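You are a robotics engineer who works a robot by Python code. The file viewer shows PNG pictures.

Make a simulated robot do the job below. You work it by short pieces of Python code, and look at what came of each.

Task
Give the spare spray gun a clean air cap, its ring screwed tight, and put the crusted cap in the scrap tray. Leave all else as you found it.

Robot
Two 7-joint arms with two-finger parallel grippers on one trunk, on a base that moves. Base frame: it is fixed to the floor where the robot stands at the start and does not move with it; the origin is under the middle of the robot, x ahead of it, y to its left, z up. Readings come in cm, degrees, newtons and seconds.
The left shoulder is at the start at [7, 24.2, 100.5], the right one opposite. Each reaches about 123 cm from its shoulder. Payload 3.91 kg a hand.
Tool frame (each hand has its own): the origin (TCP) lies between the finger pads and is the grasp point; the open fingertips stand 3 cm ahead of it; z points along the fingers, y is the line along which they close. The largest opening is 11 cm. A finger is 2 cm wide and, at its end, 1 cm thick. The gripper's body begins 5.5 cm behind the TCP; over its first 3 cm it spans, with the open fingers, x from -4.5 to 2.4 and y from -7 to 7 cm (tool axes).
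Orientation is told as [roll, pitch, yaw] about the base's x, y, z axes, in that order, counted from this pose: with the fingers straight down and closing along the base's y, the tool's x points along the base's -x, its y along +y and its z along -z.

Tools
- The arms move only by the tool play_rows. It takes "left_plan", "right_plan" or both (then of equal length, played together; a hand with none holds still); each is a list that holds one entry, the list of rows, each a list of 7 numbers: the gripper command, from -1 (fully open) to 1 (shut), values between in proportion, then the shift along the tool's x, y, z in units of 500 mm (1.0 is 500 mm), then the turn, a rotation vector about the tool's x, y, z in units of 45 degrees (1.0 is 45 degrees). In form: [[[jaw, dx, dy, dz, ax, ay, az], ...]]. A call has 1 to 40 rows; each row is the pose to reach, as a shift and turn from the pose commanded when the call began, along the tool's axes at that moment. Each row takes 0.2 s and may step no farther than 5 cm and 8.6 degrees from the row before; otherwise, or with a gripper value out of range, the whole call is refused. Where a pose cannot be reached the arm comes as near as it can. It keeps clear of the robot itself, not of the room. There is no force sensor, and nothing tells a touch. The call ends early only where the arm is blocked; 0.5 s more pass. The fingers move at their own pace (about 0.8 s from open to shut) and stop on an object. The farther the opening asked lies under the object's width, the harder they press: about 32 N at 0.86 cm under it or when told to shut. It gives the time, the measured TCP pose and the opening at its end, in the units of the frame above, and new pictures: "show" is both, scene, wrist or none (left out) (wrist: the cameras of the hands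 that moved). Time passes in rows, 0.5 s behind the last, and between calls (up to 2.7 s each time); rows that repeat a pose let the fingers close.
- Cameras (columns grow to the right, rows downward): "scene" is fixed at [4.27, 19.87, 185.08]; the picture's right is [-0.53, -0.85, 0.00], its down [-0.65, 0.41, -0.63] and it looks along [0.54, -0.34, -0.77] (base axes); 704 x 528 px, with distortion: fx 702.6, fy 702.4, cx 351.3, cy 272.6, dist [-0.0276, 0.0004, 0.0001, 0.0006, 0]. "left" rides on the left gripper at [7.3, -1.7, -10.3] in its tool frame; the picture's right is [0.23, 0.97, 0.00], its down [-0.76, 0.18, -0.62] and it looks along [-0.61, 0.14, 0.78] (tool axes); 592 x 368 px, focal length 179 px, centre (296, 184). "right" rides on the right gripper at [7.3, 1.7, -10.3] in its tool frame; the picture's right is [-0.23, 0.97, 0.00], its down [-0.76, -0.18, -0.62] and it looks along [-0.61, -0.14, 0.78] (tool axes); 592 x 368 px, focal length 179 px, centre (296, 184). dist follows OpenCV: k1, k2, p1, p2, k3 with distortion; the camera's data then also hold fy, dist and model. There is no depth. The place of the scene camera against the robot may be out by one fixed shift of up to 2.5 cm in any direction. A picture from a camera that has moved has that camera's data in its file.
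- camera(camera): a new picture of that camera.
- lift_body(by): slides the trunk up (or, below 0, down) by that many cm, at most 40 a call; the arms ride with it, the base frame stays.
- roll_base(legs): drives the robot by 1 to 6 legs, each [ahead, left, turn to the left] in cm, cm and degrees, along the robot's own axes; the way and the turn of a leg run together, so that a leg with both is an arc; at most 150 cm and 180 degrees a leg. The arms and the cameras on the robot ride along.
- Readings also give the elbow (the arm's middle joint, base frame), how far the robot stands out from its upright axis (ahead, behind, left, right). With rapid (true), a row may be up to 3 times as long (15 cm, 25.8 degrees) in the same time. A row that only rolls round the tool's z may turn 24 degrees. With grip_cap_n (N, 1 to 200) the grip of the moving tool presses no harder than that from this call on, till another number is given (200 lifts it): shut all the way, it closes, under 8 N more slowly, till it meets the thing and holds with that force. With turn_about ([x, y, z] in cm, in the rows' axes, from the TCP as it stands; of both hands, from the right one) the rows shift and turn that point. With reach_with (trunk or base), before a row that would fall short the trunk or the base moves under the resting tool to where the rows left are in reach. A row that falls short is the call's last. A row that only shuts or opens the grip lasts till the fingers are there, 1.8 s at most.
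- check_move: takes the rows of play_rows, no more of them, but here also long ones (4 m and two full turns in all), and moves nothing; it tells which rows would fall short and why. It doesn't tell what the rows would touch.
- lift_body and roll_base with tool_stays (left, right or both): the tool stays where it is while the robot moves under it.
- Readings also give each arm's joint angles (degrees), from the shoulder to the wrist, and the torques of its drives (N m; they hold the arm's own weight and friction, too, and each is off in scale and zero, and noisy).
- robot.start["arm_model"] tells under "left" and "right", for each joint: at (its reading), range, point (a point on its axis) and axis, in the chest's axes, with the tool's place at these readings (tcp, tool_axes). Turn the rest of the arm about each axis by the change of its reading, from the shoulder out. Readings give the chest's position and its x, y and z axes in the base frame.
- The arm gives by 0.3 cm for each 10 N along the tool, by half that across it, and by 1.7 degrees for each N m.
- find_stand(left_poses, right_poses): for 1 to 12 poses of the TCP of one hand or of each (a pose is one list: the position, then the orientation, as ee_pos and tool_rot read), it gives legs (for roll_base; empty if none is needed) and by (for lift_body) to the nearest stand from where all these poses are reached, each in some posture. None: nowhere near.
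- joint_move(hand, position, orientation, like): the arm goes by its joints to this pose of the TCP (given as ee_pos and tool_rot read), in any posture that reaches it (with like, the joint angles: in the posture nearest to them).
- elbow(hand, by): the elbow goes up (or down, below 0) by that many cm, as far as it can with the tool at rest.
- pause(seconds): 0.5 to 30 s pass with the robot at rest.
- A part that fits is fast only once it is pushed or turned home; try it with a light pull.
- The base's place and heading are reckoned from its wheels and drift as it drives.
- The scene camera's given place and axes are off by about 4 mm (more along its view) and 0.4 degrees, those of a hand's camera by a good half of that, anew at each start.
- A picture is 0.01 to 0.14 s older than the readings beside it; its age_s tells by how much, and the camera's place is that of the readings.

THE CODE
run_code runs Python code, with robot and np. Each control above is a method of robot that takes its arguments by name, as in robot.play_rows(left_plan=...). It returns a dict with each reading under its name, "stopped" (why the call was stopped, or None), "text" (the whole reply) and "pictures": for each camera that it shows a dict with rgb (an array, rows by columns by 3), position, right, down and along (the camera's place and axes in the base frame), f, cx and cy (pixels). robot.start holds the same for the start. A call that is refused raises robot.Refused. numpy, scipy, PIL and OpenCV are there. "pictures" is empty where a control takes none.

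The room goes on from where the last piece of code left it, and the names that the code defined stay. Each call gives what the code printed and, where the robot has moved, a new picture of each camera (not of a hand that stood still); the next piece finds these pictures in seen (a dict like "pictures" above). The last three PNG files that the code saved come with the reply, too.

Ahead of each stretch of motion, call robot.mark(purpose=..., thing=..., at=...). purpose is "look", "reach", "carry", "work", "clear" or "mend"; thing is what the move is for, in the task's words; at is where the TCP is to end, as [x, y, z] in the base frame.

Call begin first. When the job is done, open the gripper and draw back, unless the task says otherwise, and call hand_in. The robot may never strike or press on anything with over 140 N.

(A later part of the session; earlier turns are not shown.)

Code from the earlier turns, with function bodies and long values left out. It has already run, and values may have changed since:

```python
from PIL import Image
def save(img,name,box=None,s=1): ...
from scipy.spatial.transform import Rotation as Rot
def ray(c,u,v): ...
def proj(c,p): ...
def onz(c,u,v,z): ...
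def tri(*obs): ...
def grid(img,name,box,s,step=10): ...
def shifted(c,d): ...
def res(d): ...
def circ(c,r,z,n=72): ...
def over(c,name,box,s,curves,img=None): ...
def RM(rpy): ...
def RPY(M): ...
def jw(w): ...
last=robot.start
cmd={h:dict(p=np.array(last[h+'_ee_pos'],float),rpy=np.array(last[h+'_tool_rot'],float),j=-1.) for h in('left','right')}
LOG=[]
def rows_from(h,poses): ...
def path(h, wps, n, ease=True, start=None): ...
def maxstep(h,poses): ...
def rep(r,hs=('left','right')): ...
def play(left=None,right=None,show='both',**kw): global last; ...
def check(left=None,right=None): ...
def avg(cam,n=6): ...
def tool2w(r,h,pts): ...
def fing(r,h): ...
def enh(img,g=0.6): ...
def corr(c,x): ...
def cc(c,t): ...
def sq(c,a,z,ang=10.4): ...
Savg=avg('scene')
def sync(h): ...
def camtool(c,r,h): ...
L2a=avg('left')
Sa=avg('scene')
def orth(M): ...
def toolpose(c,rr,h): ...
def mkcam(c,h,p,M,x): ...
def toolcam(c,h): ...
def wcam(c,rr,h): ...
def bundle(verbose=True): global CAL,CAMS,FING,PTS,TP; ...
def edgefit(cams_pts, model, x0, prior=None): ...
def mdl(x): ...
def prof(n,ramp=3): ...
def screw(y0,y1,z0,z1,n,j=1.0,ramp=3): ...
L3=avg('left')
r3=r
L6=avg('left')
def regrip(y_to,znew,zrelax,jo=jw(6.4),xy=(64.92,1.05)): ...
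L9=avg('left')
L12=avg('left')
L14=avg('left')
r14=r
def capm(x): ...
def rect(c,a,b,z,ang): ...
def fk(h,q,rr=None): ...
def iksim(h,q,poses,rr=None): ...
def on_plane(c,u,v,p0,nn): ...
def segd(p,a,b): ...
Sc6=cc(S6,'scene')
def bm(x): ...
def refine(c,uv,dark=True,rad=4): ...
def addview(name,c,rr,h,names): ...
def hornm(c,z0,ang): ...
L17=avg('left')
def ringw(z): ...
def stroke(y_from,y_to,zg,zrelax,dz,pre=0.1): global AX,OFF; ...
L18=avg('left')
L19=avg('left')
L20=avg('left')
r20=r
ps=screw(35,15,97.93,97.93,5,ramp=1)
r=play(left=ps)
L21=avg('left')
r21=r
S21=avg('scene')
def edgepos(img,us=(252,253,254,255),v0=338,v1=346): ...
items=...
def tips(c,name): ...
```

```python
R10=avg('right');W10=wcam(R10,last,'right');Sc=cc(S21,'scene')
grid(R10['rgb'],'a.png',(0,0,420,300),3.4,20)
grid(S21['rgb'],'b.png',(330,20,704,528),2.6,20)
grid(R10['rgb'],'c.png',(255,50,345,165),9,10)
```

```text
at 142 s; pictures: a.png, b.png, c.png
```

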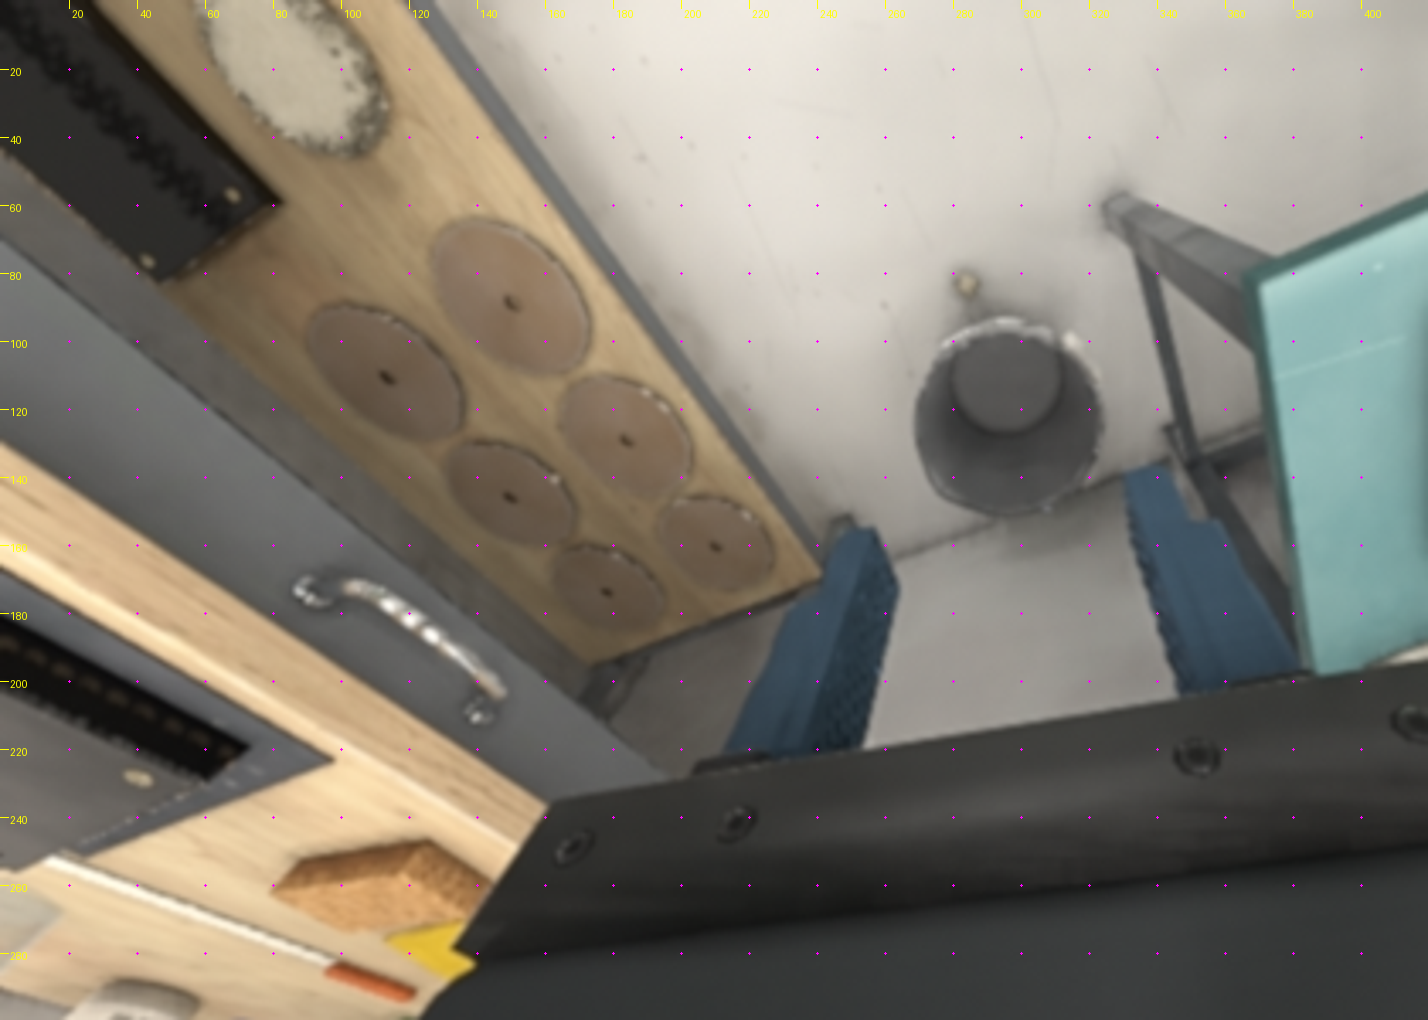

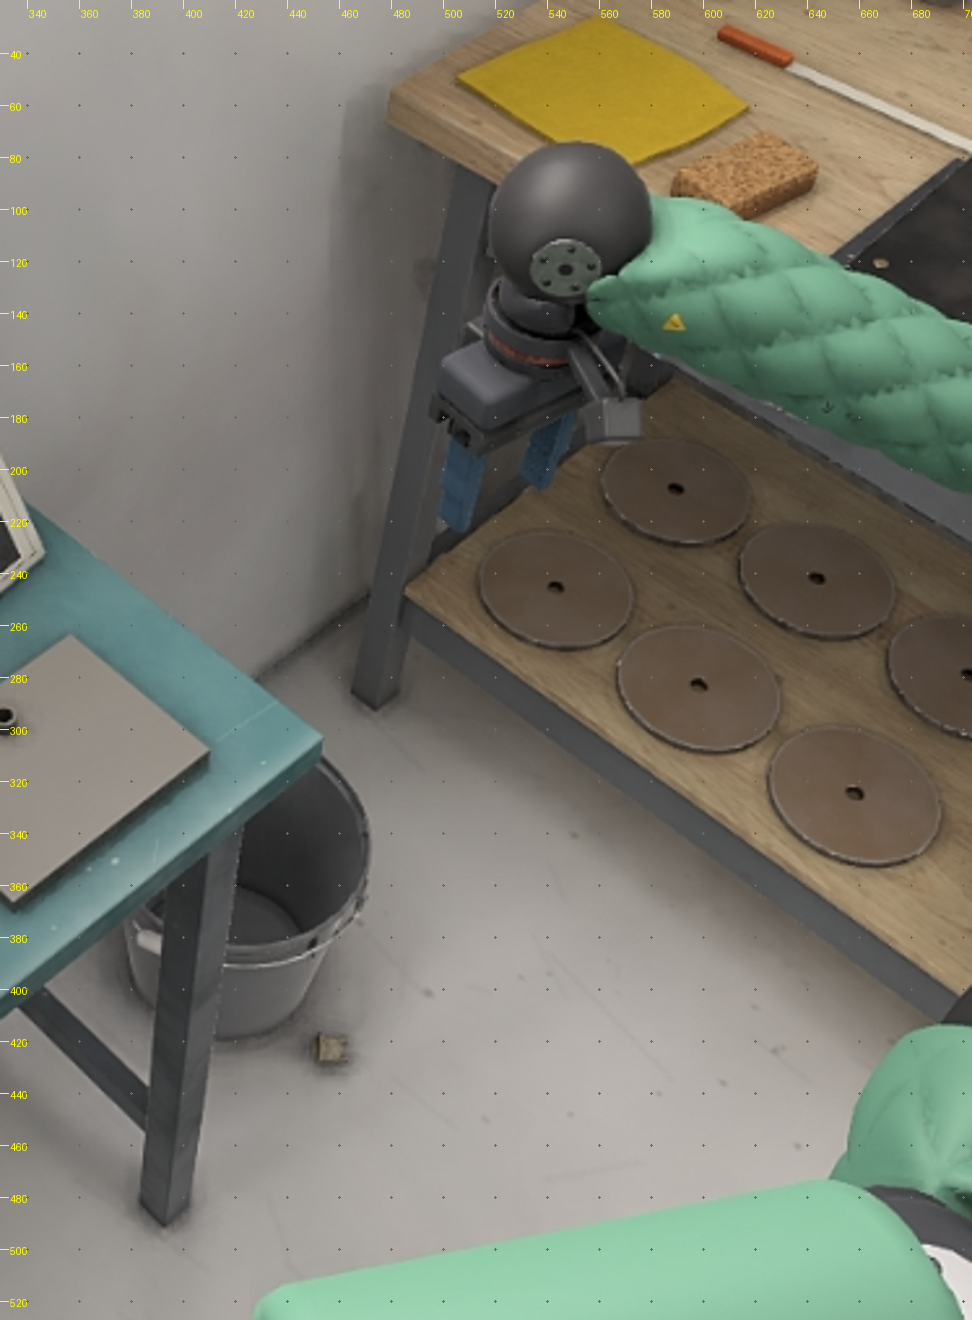

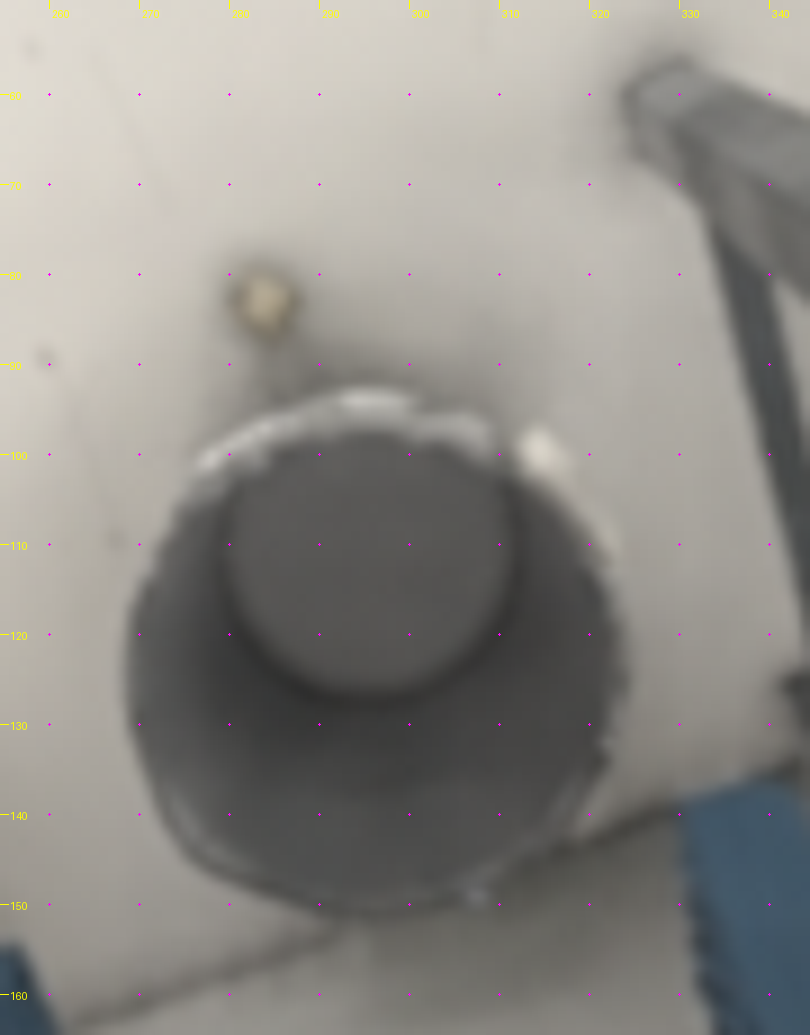

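```python
print('cap',tri((W10,284,83),(Sc,457.3,423.2)),onz(W10,284,83,1.6),onz(Sc,457.3,423.2,1.6))
print('table corner',tri((W10,370,82.7),(Sc,453,303.5)))
print('leg foot',onz(Sc,392.5,490,0),onz(Sc,383.5,482,0),onz(Sc,402,482,0),onz(W10,329,58,0))
print('disc holes',tri((W10,210,160.4),(Sc,543.3,245)),tri((W10,184,129),(Sc,598.3,283)),tri((W10,149.7,88.7),(Sc,658,324.5)))
print('shelf edge',onz(Sc,485,247,27),onz(Sc,690,393,27),onz(W10,119,0,27))
Ss=cc(robot.start['pictures']['scene'],'scene')
mc=tri((W10,98,223.5),(Sc6,633,132));print('bench mat corner',mc)
zb=mc[0][2]
print('bench edge',onz(Sc6,480,55,zb),onz(Sc6,700,176,zb),onz(W10,0,139,zb),onz(W10,158,246,zb))
print('handle',tri((W10,140.5,209),(Sc6,607,149)),tri((W10,91,173),(Sc6,656,178)))
def bkm(x): return [circ(x[:2],x[2],x[3]),circ(x[:2],x[4],0.3)]
ob=[(W10,0,[(268.3,124),(275,145),(296,151.3),(318,141),(324,123),(274,106),(296,96)]),(W10,1,[(279.5,112),(295,126.5),(311.5,112),(284,122),(307,122)]),
(Sc,0,[(471.5,345),(465,323),(455,311),(466,364),(450,378),(425,385)]),(Sc,1,[(420,419),(440,412),(386,403)])]
xk,e=edgefit(ob,bkm,[82,-50,13,25,10]);print(xk,e)
over(Sc,'a.png',(360,290,500,450),7,bkm(xk))
grid(S21['rgb'],'b.png',(440,408,476,440),24,5)
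for rpy in([0,0,0],[0,-25,0],[0,-25,-20],[0,-30,-58]):
    print(rpy,robot.find_stand(right_poses=[[67,-54.5,4]+rpy])['text'])
```

```text
cap (array([ 67.14 , -54.205,   2.282]), [0.11, 0.11]) [ 67.14  -54.325   1.6  ] [ 67.477 -54.431   1.6  ]
table corner (array([ 58.245, -34.405,  83.656]), [0.09, 0.09])
leg foot [ 61.542 -27.862   0.   ] [ 64.743 -27.063   0.   ] [ 62.024 -31.35    0.   ] [ 61.42  -28.508   0.   ]
disc holes (array([  92.206, -103.35 ,   25.675]), [0.27, 0.27]) (array([  72.06 , -105.718,   27.117]), [0.18, 0.18]) (array([  52.747, -109.598,   26.727]), [0.28, 0.28])
shelf edge [100.461 -86.755  27.   ] [ 33.264 -99.549  27.   ] [  26.906 -100.497   27.   ]
bench mat corner (array([ 70.558, -90.689,  90.106]), [0.12, 0.12])
bench edge [109.644 -81.142  90.106] [ 53.683 -91.843  90.106] [ 52.285 -87.748  90.106] [ 80.647 -84.379  90.106]
handle (array([ 75.361, -91.316,  81.553]), [0.02, 0.02]) (array([ 63.319, -94.221,  80.917]), [0.11, 0.11])
[ 83.628 -51.215  13.737  26.565  10.027] [-0.312 -2.125  0.319  0.066 -0.175 -1.455 -1.21  -0.244  0.507  0.719
 -0.258  0.426  1.38   0.748 -0.485  0.903  0.742 -0.565  0.26  -0.767
 -0.016]
[0, 0, 0] legs: []
by: -30.0
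[0, -25, 0] legs: []
by: -20.0
[0, -25, -20] legs: []
by: -20.0
[0, -30, -58] legs: []
by: -20.0
at 142 s; pictures: scene, a.png, b.png
```

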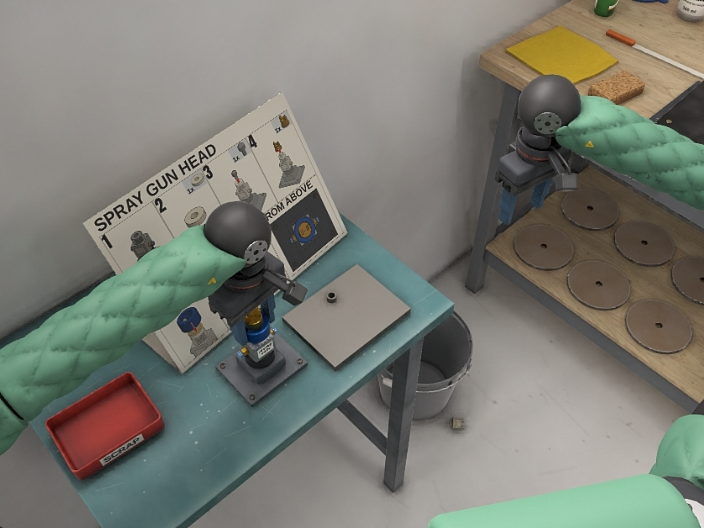

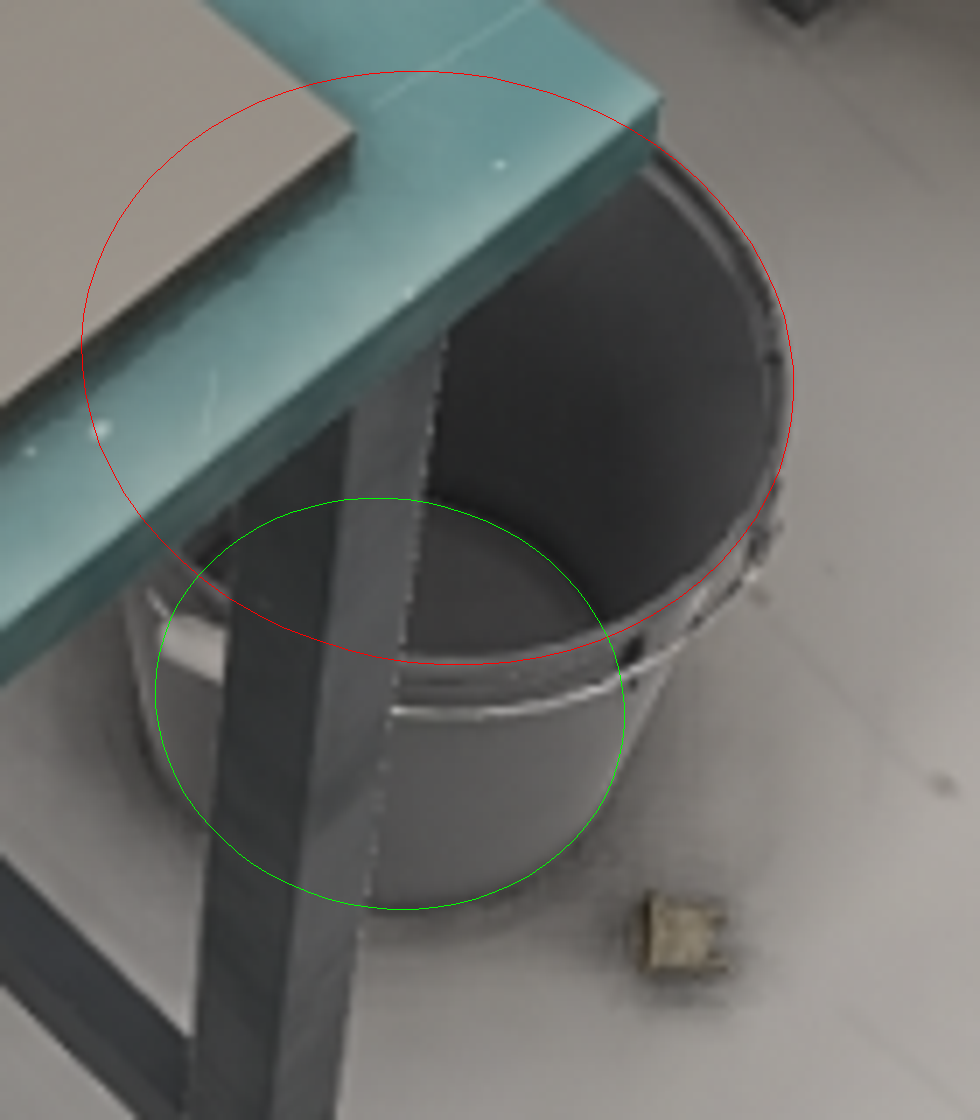

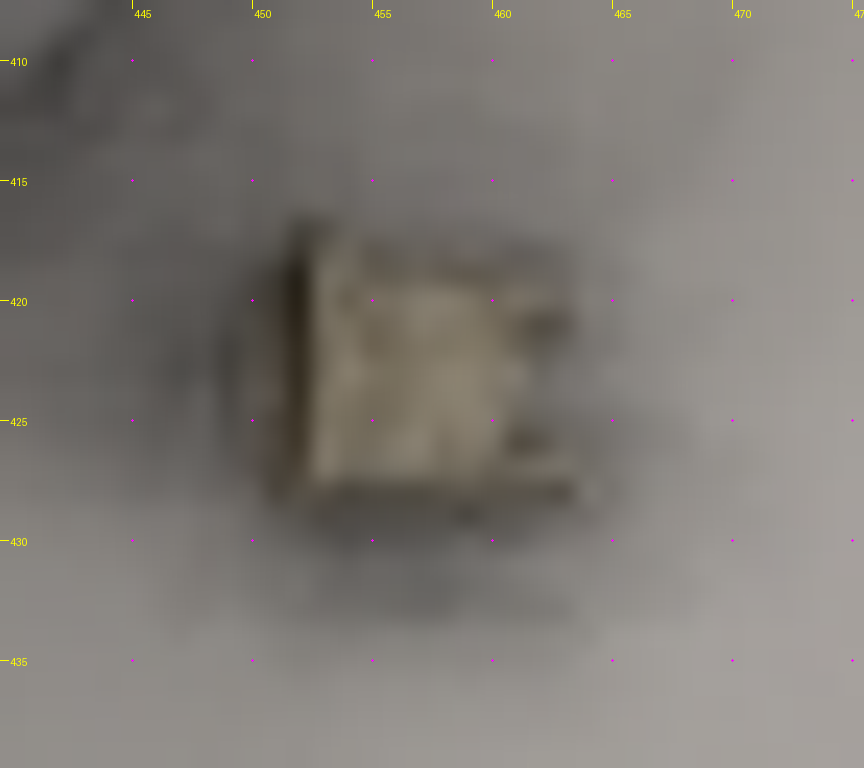

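```python
def col(x,y,z0=0,z1=110): return np.c_[np.full(12,x),np.full(12,y),np.linspace(z0,z1,12)]
def front(c,cv): return cv[(cv-c['position'])@c['along']>3]
def ov(c,cols): return np.array(over(c,None,(0,0,592,368),1.3,[front(c,k) for k in cols if len(front(c,k))>1]))
Rc=[col(20,-80),col(5,-85),col(35,-70)];Lc=[col(20,80),col(5,85),col(45,55)]
a=np.concatenate([np.concatenate([ov(wcam(L14,r14,'left'),Rc),ov(wcam(L3,r3,'left'),Rc)],1),np.concatenate([ov(wcam(L20,r20,'left'),Lc),ov(CAMS['L21'],Lc)],1)],0)
Image.fromarray(a).save('a.png')
W20=wcam(L20,r20,'left')
for uv in[(440,245),(500,222),(590,195),(480,305),(590,290)]:print(uv,onz(W20,*uv,0))
for uv in[(480,192),(585,298),(530,345)]:print(uv,onz(CAMS['L21'],*uv,0))
print(onz(wcam(L14,r14,'left'),568,68,0))
print('table left corner',onz(W20,497,180,83.95),onz(W20,417,223,83.95))
```

```text
(440, 245) [ 55.186 223.431   0.   ]
(500, 222) [  2.584 219.764   0.   ]
(590, 195) [-56.963 227.039   0.   ]
(480, 305) [ 53.643 459.639   0.   ]
(590, 290) [-79.269 496.341   0.   ]
(480, 192) [ 69.496 172.467   0.   ]
(585, 298) [114.24  549.152   0.   ]
(530, 345) [317.048 875.341   0.   ]
[ -28.581 -115.021   -0.   ]
table left corner [46.374 31.689 83.95 ] [60.293 34.314 83.95 ]
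at 142 s; pictures: a.png
```

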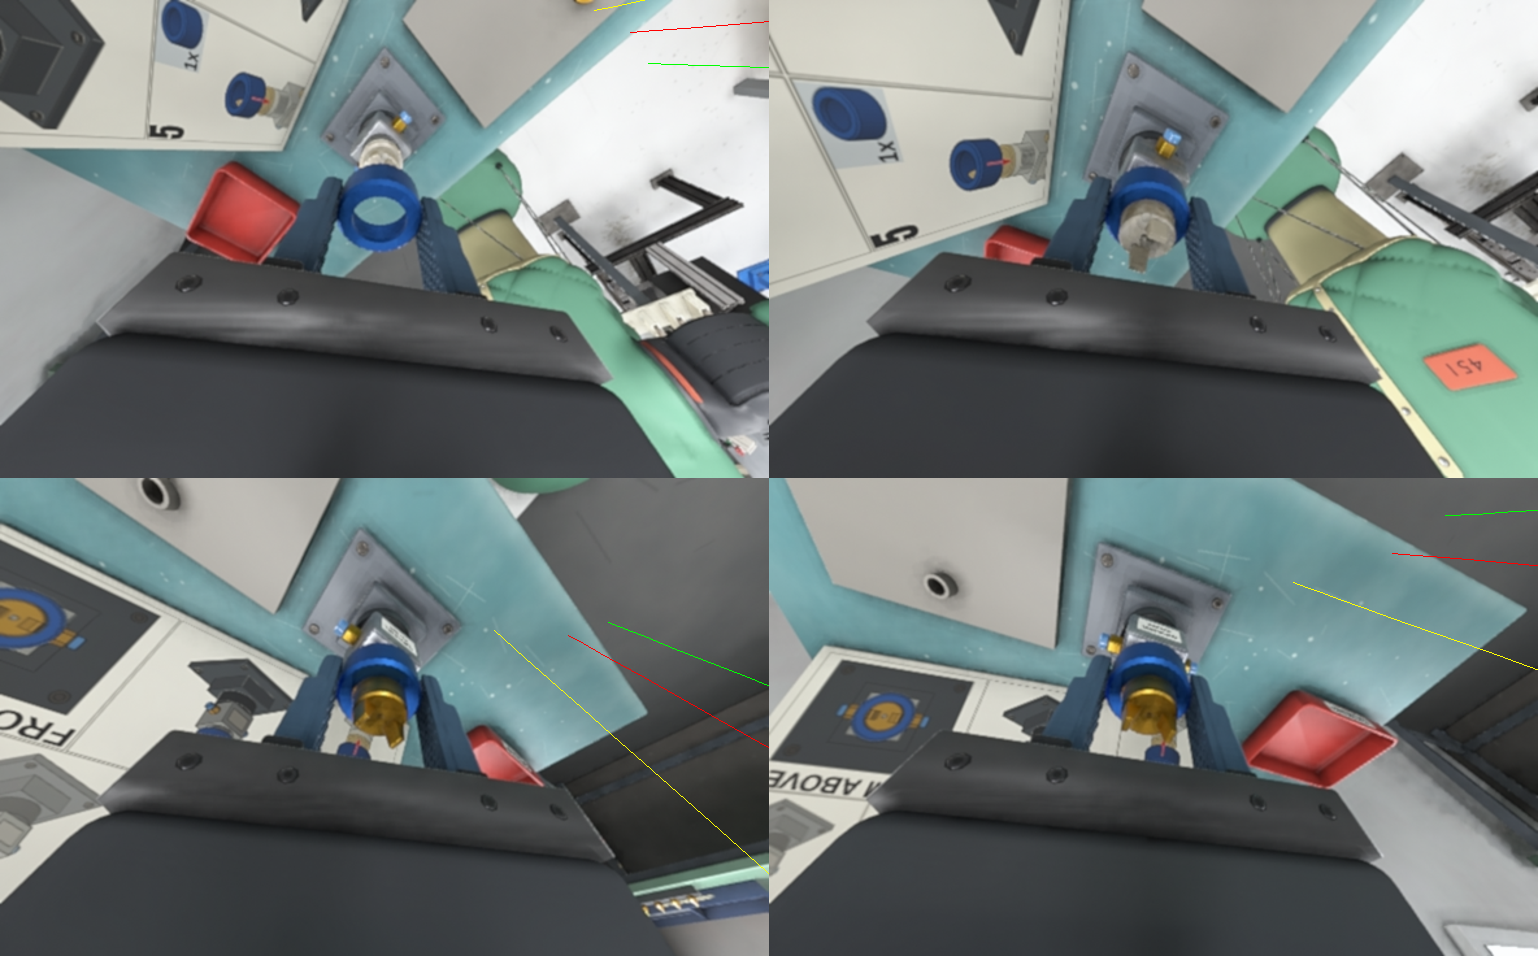

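```python
ax_=onz(Sc,462.5,424,1.6)-onz(Sc,452,422.8,1.6);print('cap axis',ax_/np.linalg.norm(ax_))
def gorient(yaw,tilt,roll):
    a=np.array([np.cos(np.radians(yaw)),np.sin(np.radians(yaw)),0])
    return Rot.from_rotvec(a*np.radians(roll)).as_matrix()@RM([0,-tilt,yaw])
# simple model of the hand in its own frame
g=[]
for xx in(-4.5,2.4):
    for yy in np.linspace(-7,7,5):
        for zz in(-5.5,-8.5,-12): g.append([xx,yy,zz])
for yy in(-2.5,2.5):
    for zz in(-7,-12): g.append([-7,yy,zz])
for xx in(5.5,10.5):
    for yy in(-1,4.5):
        for zz in(-8.5,-13.5): g.append([xx,yy,zz])
for yy in(-4,4):
    for xx in(-1,1): g+= [[xx,yy,2.9],[xx,yy*1.25,-1]]
HAND=np.array(g,float)
def bucket_clear(Pw):
    rr=np.linalg.norm(Pw[:,:2]-xk[:2],axis=1);z=Pw[:,2]
    rb=10+3.8*np.clip(z,0,26.6)/26.6+np.where((z>17)&(z<27),1.5,0)
    return np.where(z<27,rr-rb,np.hypot(np.maximum(rr-13.8,0),z-27)).min()
def table_clear(Pw):
    M=Rot.from_euler('z',10.4,degrees=True).as_matrix();q=(Pw-[58.25,-34.4,84])@M
    top=np.linalg.norm(np.c_[np.maximum(-q[:,0],0),np.maximum(np.maximum(-q[:,1],q[:,1]-67.5),0),np.maximum(np.maximum(q[:,2],-q[:,2]-8),0)],axis=1)
    leg=np.where(Pw[:,2]<84,np.linalg.norm(Pw[:,:2]-[63.4,-29.3],axis=1)-2.6,99)
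    return min(top.min(),leg.min())
def bench_clear(Pw): return np.where(Pw[:,2]<95,Pw[:,1]-(-87.5+(Pw[:,0]-52)*0.17),99).min()
CAP=np.array([67.3,-54.35,1.6])
for tilt,roll in((30,0),(35,0),(35,-8),(30,-10),(25,-12)):
    M=gorient(54,tilt,roll);tcp=CAP-M@[0,0,2.1];Pw=tcp+HAND@M.T
    print(tilt,roll,'z',M[:,2],'tcp',tcp,'bucket',round(bucket_clear(Pw),1),'low',round(Pw[:,2].min(),2),'wrist',round(bucket_clear(np.array([tcp-19*M[:,2]]))-4.3,1),RPY(M))
```

```text
cap axis [-0.639 -0.769  0.   ]
30 0 z [ 0.294  0.405 -0.866] tcp [ 66.683 -55.199   3.419] bucket 1.3 low 0.41 wrist 6.7 [  0. -30.  54.]
35 0 z [ 0.337  0.464 -0.819] tcp [ 66.592 -55.324   3.32 ] bucket 2.0 low 0.37 wrist 8.3 [  0. -35.  54.]
35 -8 z [ 0.429  0.397 -0.811] tcp [ 66.398 -55.184   3.303] bucket 2.4 low -0.17 wrist 9.4 [ -9.735 -34.61   59.566]
30 -10 z [ 0.416  0.316 -0.853] tcp [ 66.427 -55.014   3.391] bucket 1.8 low -0.27 wrist 8.3 [-11.508 -29.499  59.725]
25 -12 z [ 0.401  0.231 -0.887] tcp [ 66.458 -54.835   3.462] bucket 1.3 low -0.35 wrist 7.3 [-13.199 -24.418  59.538]
at 142 s; pictures: none, as the robot has not moved
```

```python
tpR=toolpose(R10,last,'right');print(tpR[2:],RPY(tpR[1]))
cmd['right']['p']=tpR[0];cmd['right']['rpy']=RPY(tpR[1])
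pr1=path('right',[([54.5,-55,96],[0,-6,8],jw(6),1),([52,-61,72],[0,-20,25],jw(6),1.6)],19)
def report(h,q,poses,rr,every=3):
    o=iksim(h,q,poses,rr)
    for i,((q,pts),(p,rpy,_)) in enumerate(zip(o,poses)):
        if i%every and i<len(o)-1: continue
        Pw=np.array(p)+HAND@RM(rpy).T
        arm=np.r_[np.linspace(pts[1],pts[3],12),np.linspace(pts[3],pts[5],12)]
        print(np.round(p),np.round(q),'el',np.round(pts[3]),'hand: table %.0f bucket %.0f bench %.0f | arm axis: table %.0f bucket %.0f bench %.0f'%(table_clear(Pw),bucket_clear(Pw),bench_clear(Pw),table_clear(arm),bucket_clear(arm),bench_clear(arm)))
    return o[-1][0]
q1=report('right',last['right_joint angles'],pr1,last)
low=dict(last);low['chest position']=np.array(last['chest position'])-[0,0,22]
Mg=gorient(50,38,-3);rg=RPY(Mg);tcpg=CAP-Mg@[0,0,2.0];print(rg,tcpg)
st=(np.array([52,-61,50.]),np.array([0,-20,25.]),jw(6))
pr2=path('right',[([55.5,-62.5,25],(st[1]+2*rg)/3,jw(6),1.3),(tcpg-8*Mg[:,2],rg,jw(5.5),1),(tcpg,rg,jw(5),0.6)],22,start=st)
q2=report('right',q1,pr2,low)
check(right=pr1)
```

```text
(array([ 58.38, -46.16, 103.84]), array([ 58.317, -46.022, 103.777])) [ 0.128 -0.174  0.386]
[ 58. -47. 103.] [ 104.   78.  -80.  118.  -76.  109. -138.] el [ 21. -76. 105.] hand: table 19 bucket 74 bench 99 | arm axis: table 40 bucket 92 bench 99
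[ 56. -50. 101.] [ 103.   83.  -80.  120.  -78.  106. -145.] el [ 17. -77. 104.] hand: table 19 bucket 72 bench 99 | arm axis: table 40 bucket 92 bench 99
[ 55. -54.  97.] [ 101.   89.  -82.  122.  -82.  101. -154.] el [ 11. -78. 102.] hand: table 19 bucket 69 bench 29 | arm axis: table 38 bucket 90 bench 99
[ 54. -57.  92.] [  98.   95.  -85.  123.  -86.   92. -163.] el [  6. -78. 101.] hand: table 20 bucket 64 bench 25 | arm axis: table 36 bucket 86 bench 99
[ 53. -59.  85.] [  94.   99.  -91.  124.  -91.   80. -172.] el [  2. -78. 100.] hand: table 19 bucket 57 bench 21 | arm axis: table 34 bucket 79 bench 99
[ 52. -61.  77.] [  91.  102.  -97.  124.  -94.   68. -179.] el [ -0. -78. 100.] hand: table 20 bucket 51 bench 19 | arm axis: table 33 bucket 73 bench 99
[ 52. -61.  72.] [  88.  102. -102.  122.  -95.   59. -185.] el [ -1. -78. 100.] hand: table 21 bucket 46 bench 18 | arm axis: table 32 bucket 68 bench 22
[ -3.805 -37.939  52.341] [ 66.445 -55.24    3.174]
[ 52. -61.  48.] [  88.  102. -103.  122.  -96.   56. -186.] el [ -1. -78.  78.] hand: table 25 bucket 26 bench 18 | arm axis: table 34 bucket 47 bench 19
[ 52. -62.  42.] [  85.  100. -109.  118.  -96.   45. -194.] el [  1. -78.  78.] hand: table 26 bucket 21 bench 16 | arm axis: table 38 bucket 42 bench 18
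[ 54. -62.  34.] [  82.   95. -116.  111.  -91.   32. -206.] el [  5. -78.  77.] hand: table 27 bucket 16 bench 15 | arm axis: table 39 bucket 36 bench 17
[ 55. -62.  25.] [  78.   87. -121.  103.  -73.   19. -227.] el [ 12. -78.  76.] hand: table 27 bucket 12 bench 14 | arm axis: table 40 bucket 30 bench 16
[ 59. -61.  17.] [  63.   78. -114.   92.  -38.   15. -266.] el [ 19. -76.  71.] hand: table 26 bucket 9 bench 14 | arm axis: table 39 bucket 24 bench 17
[ 63. -59.  10.] [  51.   70. -102.   81.  -25.   18. -281.] el [ 24. -74.  64.] hand: table 23 bucket 6 bench 15 | arm axis: table 37 bucket 18 bench 19
[ 65. -57.   6.] [  47.   64. -100.   75.  -23.   18. -284.] el [ 26. -71.  60.] hand: table 21 bucket 5 bench 17 | arm axis: table 34 bucket 16 bench 21
[ 66. -55.   3.] [  46.   60.  -99.   72.  -22.   18. -285.] el [ 28. -69.  58.] hand: table 19 bucket 3 bench 18 | arm axis: table 32 bucket 14 bench 22
right hand would fall short: row 14, 15, 16, 17, 18, 19 (row 14: joint 7 at its end (1 is at the shoulder); short by 0.8 cm and 1.0 degrees; another posture of the arm reaches the last pose; with reach_with the robot looks for a place from which the rows are in reach)
at 142 s; pictures: scene
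```

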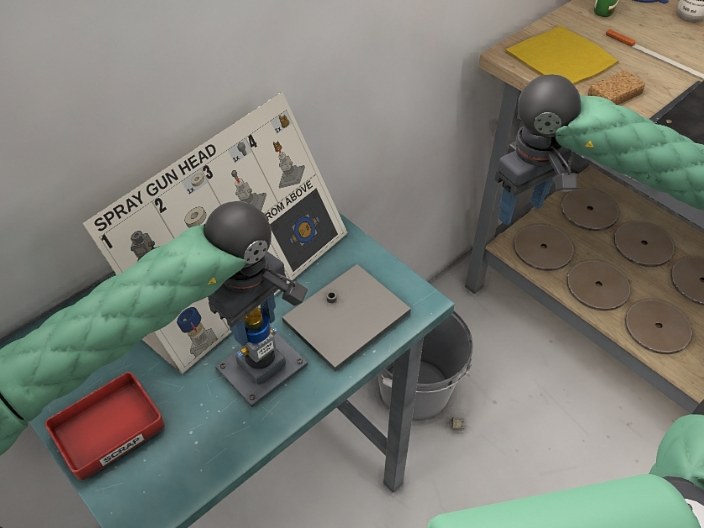

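```python
g=[]
for xx in(-4.5,2.4):
    for yy in np.linspace(-7,7,5):
        for zz in(-5.5,-8.5,-12): g.append([xx,yy,zz])
for yy in(-2.5,2.5):
    for zz in(-7.5,-12): g.append([-7.5,yy,zz])
for xx,zz in((6,-11.4),(8.7,-9.1),(10.8,-11.8),(8,-14)):
    for yy in(-0.3,4): g.append([xx,yy,zz])
for yy in(-3.7,3.7):
    for xx in(-0.92,0.92): g+= [[xx,yy,2.95],[xx,yy*1.25,0]]
HAND=np.array(g,float)
for t in(38,42,45,48):
    M=RM([0,t,-130]);tcp=CAP-M@[0,0,1.85];Pw=tcp+HAND@M.T
    print(t,tcp,'bucket',round(bucket_clear(Pw),1),'low',np.sort(Pw[:,2])[:8])
rg=np.array([0,42,-130.]);Mg=RM(rg);tcpg=CAP-Mg@[0,0,1.85]
pr1=path('right',[([54.5,-55,97],[0,0,-35],jw(6),1),([52,-60,75],[0,8,-95],jw(6),1.6)],19)
print(maxstep('right',pr1))
q1=report('right',last['right_joint angles'],pr1,last)
st=(np.array([52,-60,53.]),np.array([0,8,-95.]),jw(6))
pr2=path('right',[([55.5,-63,25],[0,32,-122],jw(6),1.3),(tcpg-8*Mg[:,2],rg,jw(5.5),1),(tcpg,rg,jw(5),0.6)],22,start=st)
q2=report('right',q1,pr2,low,2)
check(right=pr1)
print(robot.find_stand(right_poses=[[float(v) for v in np.r_[tcpg,rg]]])['text'])
```

```text
38 [ 66.568 -55.223   3.058] bucket 0.1 low [0.167 0.167 1.3   1.3   2.491 2.491 3.624 3.624]
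42 [ 66.504 -55.298   2.975] bucket 1.2 low [0.167 0.167 1.398 1.398 2.359 2.359 3.53  3.53 ]
45 [ 66.459 -55.352   2.908] bucket 2.1 low [0.172 0.172 1.473 1.473 2.258 2.258 2.908 2.908]
48 [ 66.416 -55.403   2.838] bucket 2.9 low [0.18  0.18  1.548 1.548 2.154 2.154 2.283 2.283]
(np.float64(2.321167885958795), np.float64(6.30933412521522))
[ 58. -47. 103.] [ 104.   78.  -80.  118.  -76.  109. -135.] el [ 21. -76. 105.] hand: table 19 bucket 74 bench 99 | arm axis: table 40 bucket 92 bench 99
[ 56. -51. 102.] [ 103.   82.  -81.  119.  -77.  108. -127.] el [ 17. -77. 104.] hand: table 19 bucket 73 bench 99 | arm axis: table 40 bucket 92 bench 99
[ 55. -54.  98.] [ 102.   87.  -83.  120.  -80.  106. -115.] el [ 13. -78. 103.] hand: table 20 bucket 69 bench 99 | arm axis: table 39 bucket 90 bench 99
[ 54. -57.  93.] [  99.   91.  -85.  120.  -82.  102. -101.] el [ 10. -78. 101.] hand: table 20 bucket 64 bench 27 | arm axis: table 36 bucket 87 bench 99
[ 53. -59.  87.] [ 95.  94. -89. 120. -84.  95. -86.] el [  7. -78. 101.] hand: table 20 bucket 58 bench 20 | arm axis: table 34 bucket 81 bench 99
[ 52. -60.  80.] [ 92.  96. -94. 119. -86.  87. -73.] el [  5. -78. 100.] hand: table 18 bucket 52 bench 19 | arm axis: table 32 bucket 74 bench 99
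[ 52. -60.  75.] [ 89.  96. -97. 119. -87.  79. -63.] el [  5. -78. 100.] hand: table 18 bucket 48 bench 18 | arm axis: table 31 bucket 70 bench 24
[ 52. -60.  51.] [ 88.  96. -99. 118. -86.  76. -63.] el [  5. -78.  78.] hand: table 21 bucket 26 bench 17 | arm axis: table 31 bucket 48 bench 17
[ 52. -61.  46.] [  86.   96. -102.  115.  -84.   68.  -62.] el [  5. -78.  78.] hand: table 23 bucket 23 bench 16 | arm axis: table 34 bucket 44 bench 17
[ 53. -62.  41.] [  84.   95. -107.  111.  -80.   58.  -63.] el [  6. -78.  78.] hand: table 26 bucket 19 bench 14 | arm axis: table 38 bucket 39 bench 17
[ 54. -63.  35.] [  81.   92. -112.  106.  -73.   47.  -65.] el [  8. -78.  77.] hand: table 27 bucket 15 bench 13 | arm axis: table 40 bucket 35 bench 17
[ 55. -63.  28.] [  77.   88. -116.  101.  -62.   36.  -72.] el [ 12. -78.  76.] hand: table 29 bucket 12 bench 12 | arm axis: table 41 bucket 31 bench 16
[ 56. -63.  22.] [  71.   83. -117.   94.  -45.   27.  -85.] el [ 16. -77.  74.] hand: table 28 bucket 11 bench 11 | arm axis: table 42 bucket 28 bench 16
[ 59. -62.  17.] [  62.   77. -112.   87.  -25.   24. -101.] el [ 20. -76.  70.] hand: table 26 bucket 10 bench 12 | arm axis: table 41 bucket 24 bench 16
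[ 62. -60.  12.] [  53.   71. -105.   81.  -13.   23. -111.] el [ 23. -74.  65.] hand: table 24 bucket 7 bench 13 | arm axis: table 39 bucket 20 bench 17
[ 64. -59.   8.] [  49.   67. -103.   75.  -10.   23. -114.] el [ 25. -72.  62.] hand: table 23 bucket 5 bench 14 | arm axis: table 38 bucket 19 bench 18
[ 65. -57.   5.] [  47.   63. -102.   72.   -9.   23. -115.] el [ 27. -71.  59.] hand: table 21 bucket 3 bench 15 | arm axis: table 36 bucket 17 bench 20
[ 66. -56.   4.] [  47.   60. -101.   70.   -8.   23. -116.] el [ 28. -69.  58.] hand: table 20 bucket 2 bench 16 | arm axis: table 34 bucket 15 bench 21
[ 67. -55.   3.] [  46.   60. -101.   69.   -8.   23. -116.] el [ 29. -69.  57.] hand: table 19 bucket 1 bench 17 | arm axis: table 33 bucket 15 bench 21
every row is in reach
legs: []
by: -40.0
at 142 s; pictures: scene
```

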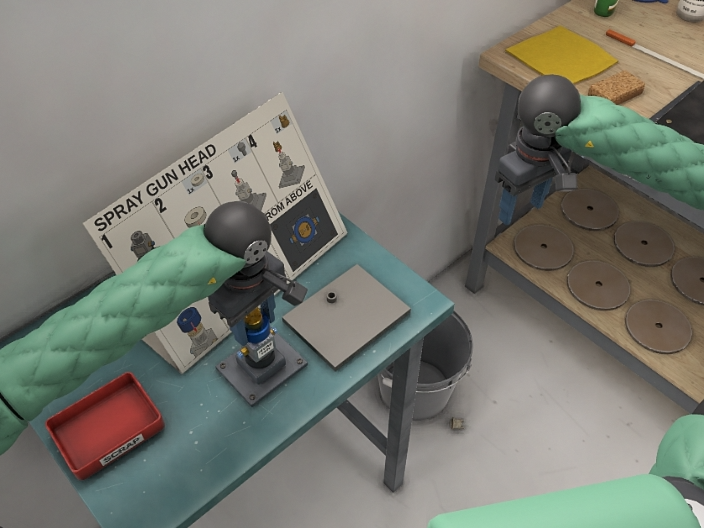

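```python
p=cmd['left']['p'].copy();p[2]=97.97
pre=[(p,[0,0,15.8],1.0),(p,[0,0,15.8],jw(6.6))]
pl=pre+path('left',[([p[0],p[1],103.0],[0,0,15.8],jw(7),0.7),([63,10,108.5],[0,0,15.8],jw(7.5),0.9),([52,46,117],[0,0,15.8],jw(8),2.4)],22,start=pre[-1])
pr=[(cmd['right']['p'].copy(),cmd['right']['rpy'].copy(),jw(6))]*2+path('right',[([54.5,-55,97],[0,0,-35],jw(6),1),([52,-59,75],[0,8,-95],jw(6),1.6)],22)
print(maxstep('left',pl),maxstep('right',pr));check(left=pl,right=pr)
robot.mark(purpose='clear',thing='ring of the spare spray gun (right hand starts toward the fallen crusted cap)',at=[52,46,117])
r=play(left=pl,right=pr)
S22=avg('scene');R11=avg('right');rR11=r
a=np.concatenate([Savg['rgb'][295:375,220:290],S22['rgb'][295:375,220:290]],1)
save(a,'a.png',None,10)
W11=wcam(R11,r,'right');print(proj(W11,CAP))
over(W11,'b.png',(0,0,592,260),2.4,bkm(xk)+[np.array([CAP])])
```

```text
(np.float64(3.413248797048132), np.float64(0.7999999999999992)) (np.float64(1.987018455815355), np.float64(5.451134087849023))
every row is in reach
t 147.5 stopped None
left pos [51.84, 46.14, 116.72] rot [-0.1, 0.3, 15.9] w 7.96 | cmd [ 52.  46. 117.] [ 0.   0.  15.8]
   q [140.3, 75.9, -103.2, 116.7, -61.4, 115.7, -118.2] tau [17.95, -30.0, 19.29, -12.25, 0.83, -0.25, -0.28] elbow [18.2, 75.8, 112.92]
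right pos [51.74, -59.09, 75.1] rot [0.0, 7.8, -95.4] w 5.93 | cmd [ 52. -59.  75.] [  0.   8. -95.]
   q [86.0, 96.7, -93.8, 120.6, -86.8, 79.2, -61.6] tau [14.81, 4.64, 20.68, -1.41, 0.2, 0.38, -0.17] elbow [4.26, -78.5, 100.44]
[334.789  67.652]
at 147 s; pictures: scene, right, left, a.png, b.png
```

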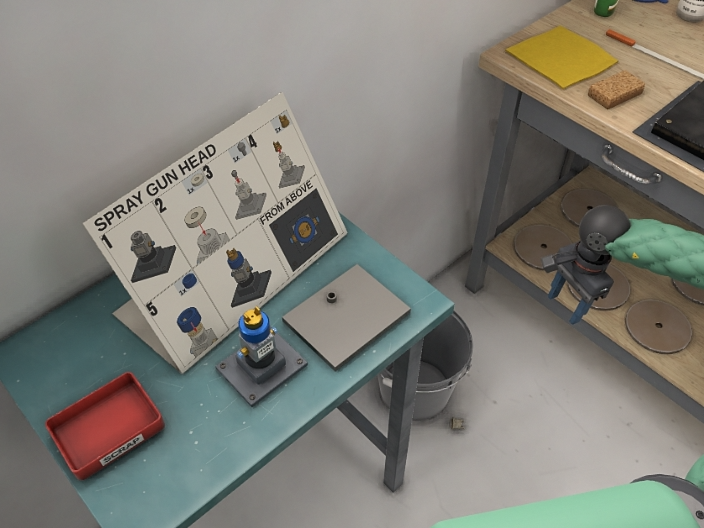

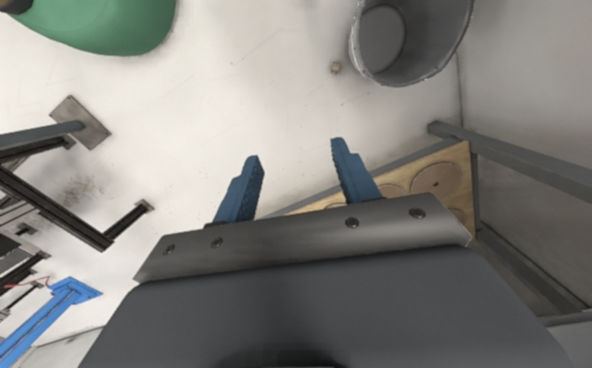

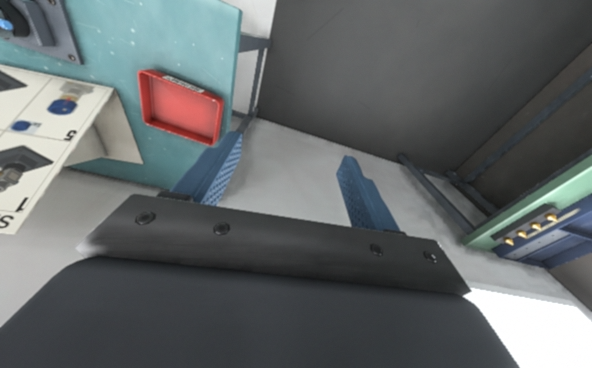

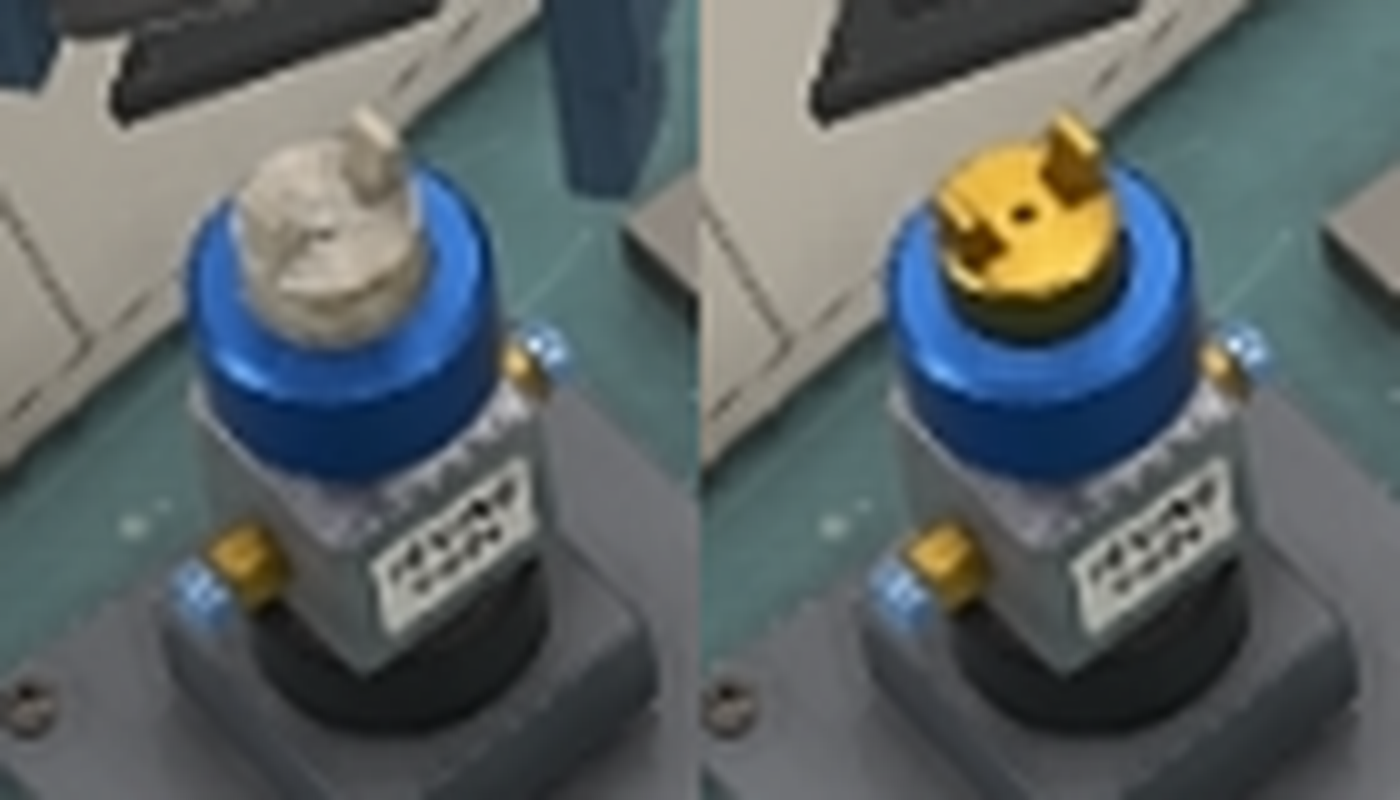

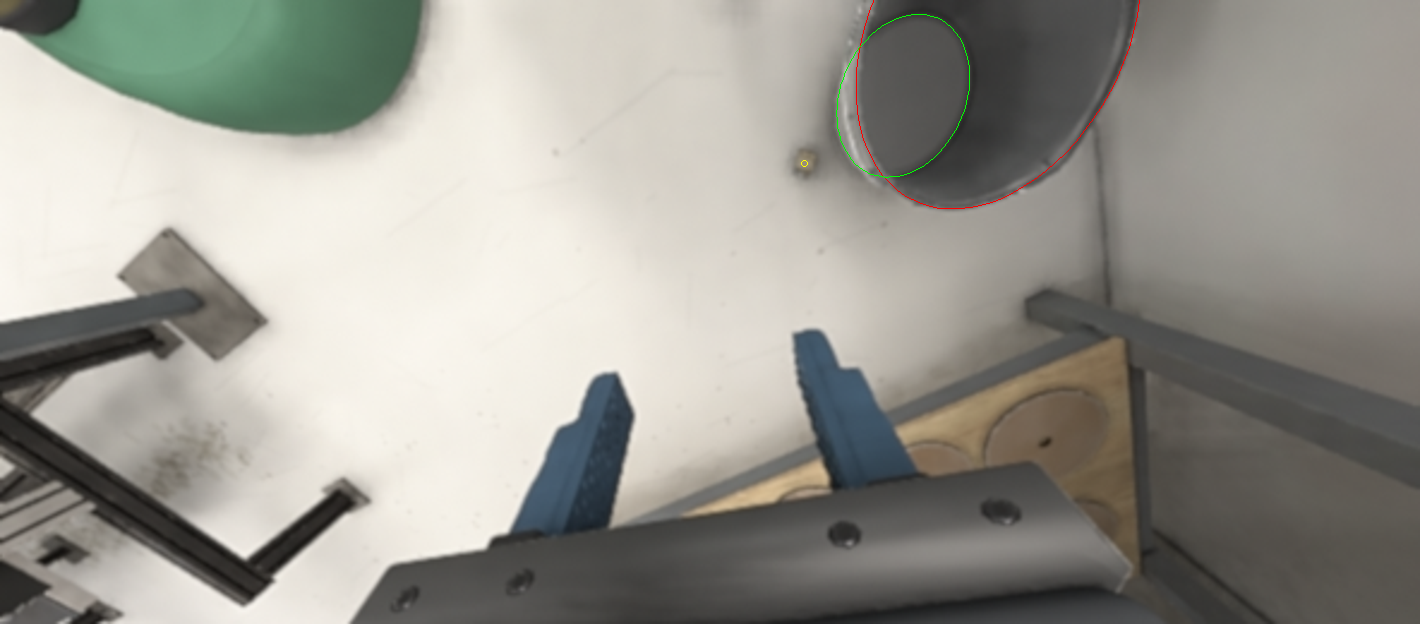

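```python
for uv in[(80,125),(68,141),(144,206),(85,292)]:print(uv,onz(W11,*uv,0))
print('black frame corner',tri((W11,104,248),(wcam(L14,r14,'left'),570,158)))
print('cap',tri((W10,284,83),(Sc,457.3,423.2),(W11,335,67.3)))
print(robot.lift_body.__doc__)
```

```text
(80, 125) [-54.217 -38.152   0.   ]
(68, 141) [-67.589 -42.134   0.   ]
(144, 206) [-60.406 -87.964   0.   ]
(85, 292) [-189.957 -153.4      0.   ]
black frame corner (array([-56.35 , -90.27 ,  32.123]), [0.74, 0.74])
cap (array([ 67.223, -54.246,   2.142]), [0.16, 0.08, 0.09])
None
at 147 s; pictures: none, as the robot has not moved
```

```python
robot.mark(purpose='mend',thing='fallen crusted cap (lower the trunk to reach the floor)',at=[52,-59,47])
r=robot.lift_body(by=-28);last=r;print(r['text'])
Rl=robot.camera(camera='right')['pictures']['right'];tp=toolpose(Rl,r,'right');print(tp[2:])
cmd['right']['p']=tp[0];cmd['right']['rpy']=RPY(tp[1])
cmd['left']['p']=np.array(r['left_ee_pos']);cmd['left']['rpy']=np.array(r['left_tool_rot'])
CAP=np.array([67.25,-54.3,1.6])
rg=np.array([0,46,-130.]);Mg=RM(rg);tcpg=CAP-Mg@[0,0,1.85]
pre=tcpg-7*Mg[:,2]+[0,0,1.5]
pr2=path('right',[([55.5,-62,26],[0,33,-121],jw(6),1.3),(pre,rg,jw(6),1.2)],19)
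print(maxstep('right',pr2))
q2=report('right',last['right_joint angles'],pr2,last,2)
check(right=pr2+[(tcpg,rg,jw(5))])
```

```text
time_s: 151.3
left_ee_pos: [51.83, 46.37, 88.87]
left_tool_rot: [0.0, 0.3, 15.9]
left_width: 7.96
left_joint angles: [141.1, 75.8, -104.2, 116.6, -61.5, 115.4, -118.4]
left_joint torques: [16.99, -30.43, 20.51, -11.97, 0.73, -0.43, -0.3]
left_elbow: [18.58, 75.68, 84.71]
right_ee_pos: [51.73, -59.07, 47.24]
right_tool_rot: [0.0, 7.8, -95.4]
right_width: 5.93
right_joint angles: [88.3, 96.6, -95.7, 120.5, -86.9, 79.5, -61.6]
right_joint torques: [14.98, 2.35, 19.82, -1.39, 0.1, 0.24, 0.0]
right_elbow: [4.69, -78.39, 72.38]
trunk travel left (down, up): [-17.0, 77.0]
robot x, y, heading: [-0.04, -0.3, 0.3]
stands out: [58.7, 27.0, 84.5, 86.3]
chest position: [0.29, -0.04, 72.55]
chest axes: [[1.0, 0.0, -0.0047], [0.0, 1.0, 0.0005], [0.0047, -0.0005, 1.0]]
(array([ 51.73, -59.07,  47.24]), array([ 51.729, -58.949,  47.168]))
(np.float64(2.6037076035421527), np.float64(4.215817328709218))
[ 52. -59.  46.] [ 87.  96. -97. 118. -86.  77. -61.] el [  5. -78.  72.] hand: table 20 bucket 22 bench 18 | arm axis: table 31 bucket 43 bench 17
[ 52. -60.  42.] [  86.   96. -100.  116.  -83.   70.  -61.] el [  4. -78.  72.] hand: table 22 bucket 20 bench 17 | arm axis: table 35 bucket 40 bench 17
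[ 53. -61.  38.] [  84.   95. -104.  112.  -79.   61.  -61.] el [  5. -78.  72.] hand: table 25 bucket 17 bench 15 | arm axis: table 37 bucket 37 bench 17
[ 54. -62.  33.] [  81.   94. -108.  108.  -73.   50.  -63.] el [  6. -78.  72.] hand: table 27 bucket 14 bench 14 | arm axis: table 39 bucket 33 bench 17
[ 55. -62.  28.] [  79.   91. -112.  104.  -64.   41.  -68.] el [  9. -78.  71.] hand: table 28 bucket 11 bench 13 | arm axis: table 41 bucket 30 bench 17
[ 56. -62.  23.] [  76.   87. -115.   99.  -52.   32.  -78.] el [ 12. -78.  70.] hand: table 27 bucket 11 bench 12 | arm axis: table 41 bucket 28 bench 16
[ 58. -61.  19.] [  71.   83. -115.   95.  -36.   27.  -90.] el [ 16. -77.  68.] hand: table 26 bucket 10 bench 12 | arm axis: table 41 bucket 25 bench 16
[ 60. -61.  15.] [  64.   78. -112.   90.  -22.   24. -102.] el [ 19. -76.  65.] hand: table 25 bucket 9 bench 12 | arm axis: table 40 bucket 23 bench 17
[ 62. -60.  11.] [  58.   75. -107.   86.  -13.   24. -110.] el [ 21. -75.  63.] hand: table 24 bucket 7 bench 13 | arm axis: table 40 bucket 21 bench 17
[ 63. -59.   9.] [  54.   72. -104.   82.   -8.   24. -114.] el [ 22. -74.  60.] hand: table 23 bucket 6 bench 13 | arm axis: table 39 bucket 20 bench 17
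every row is in reach
at 151 s; pictures: scene, right, left
```

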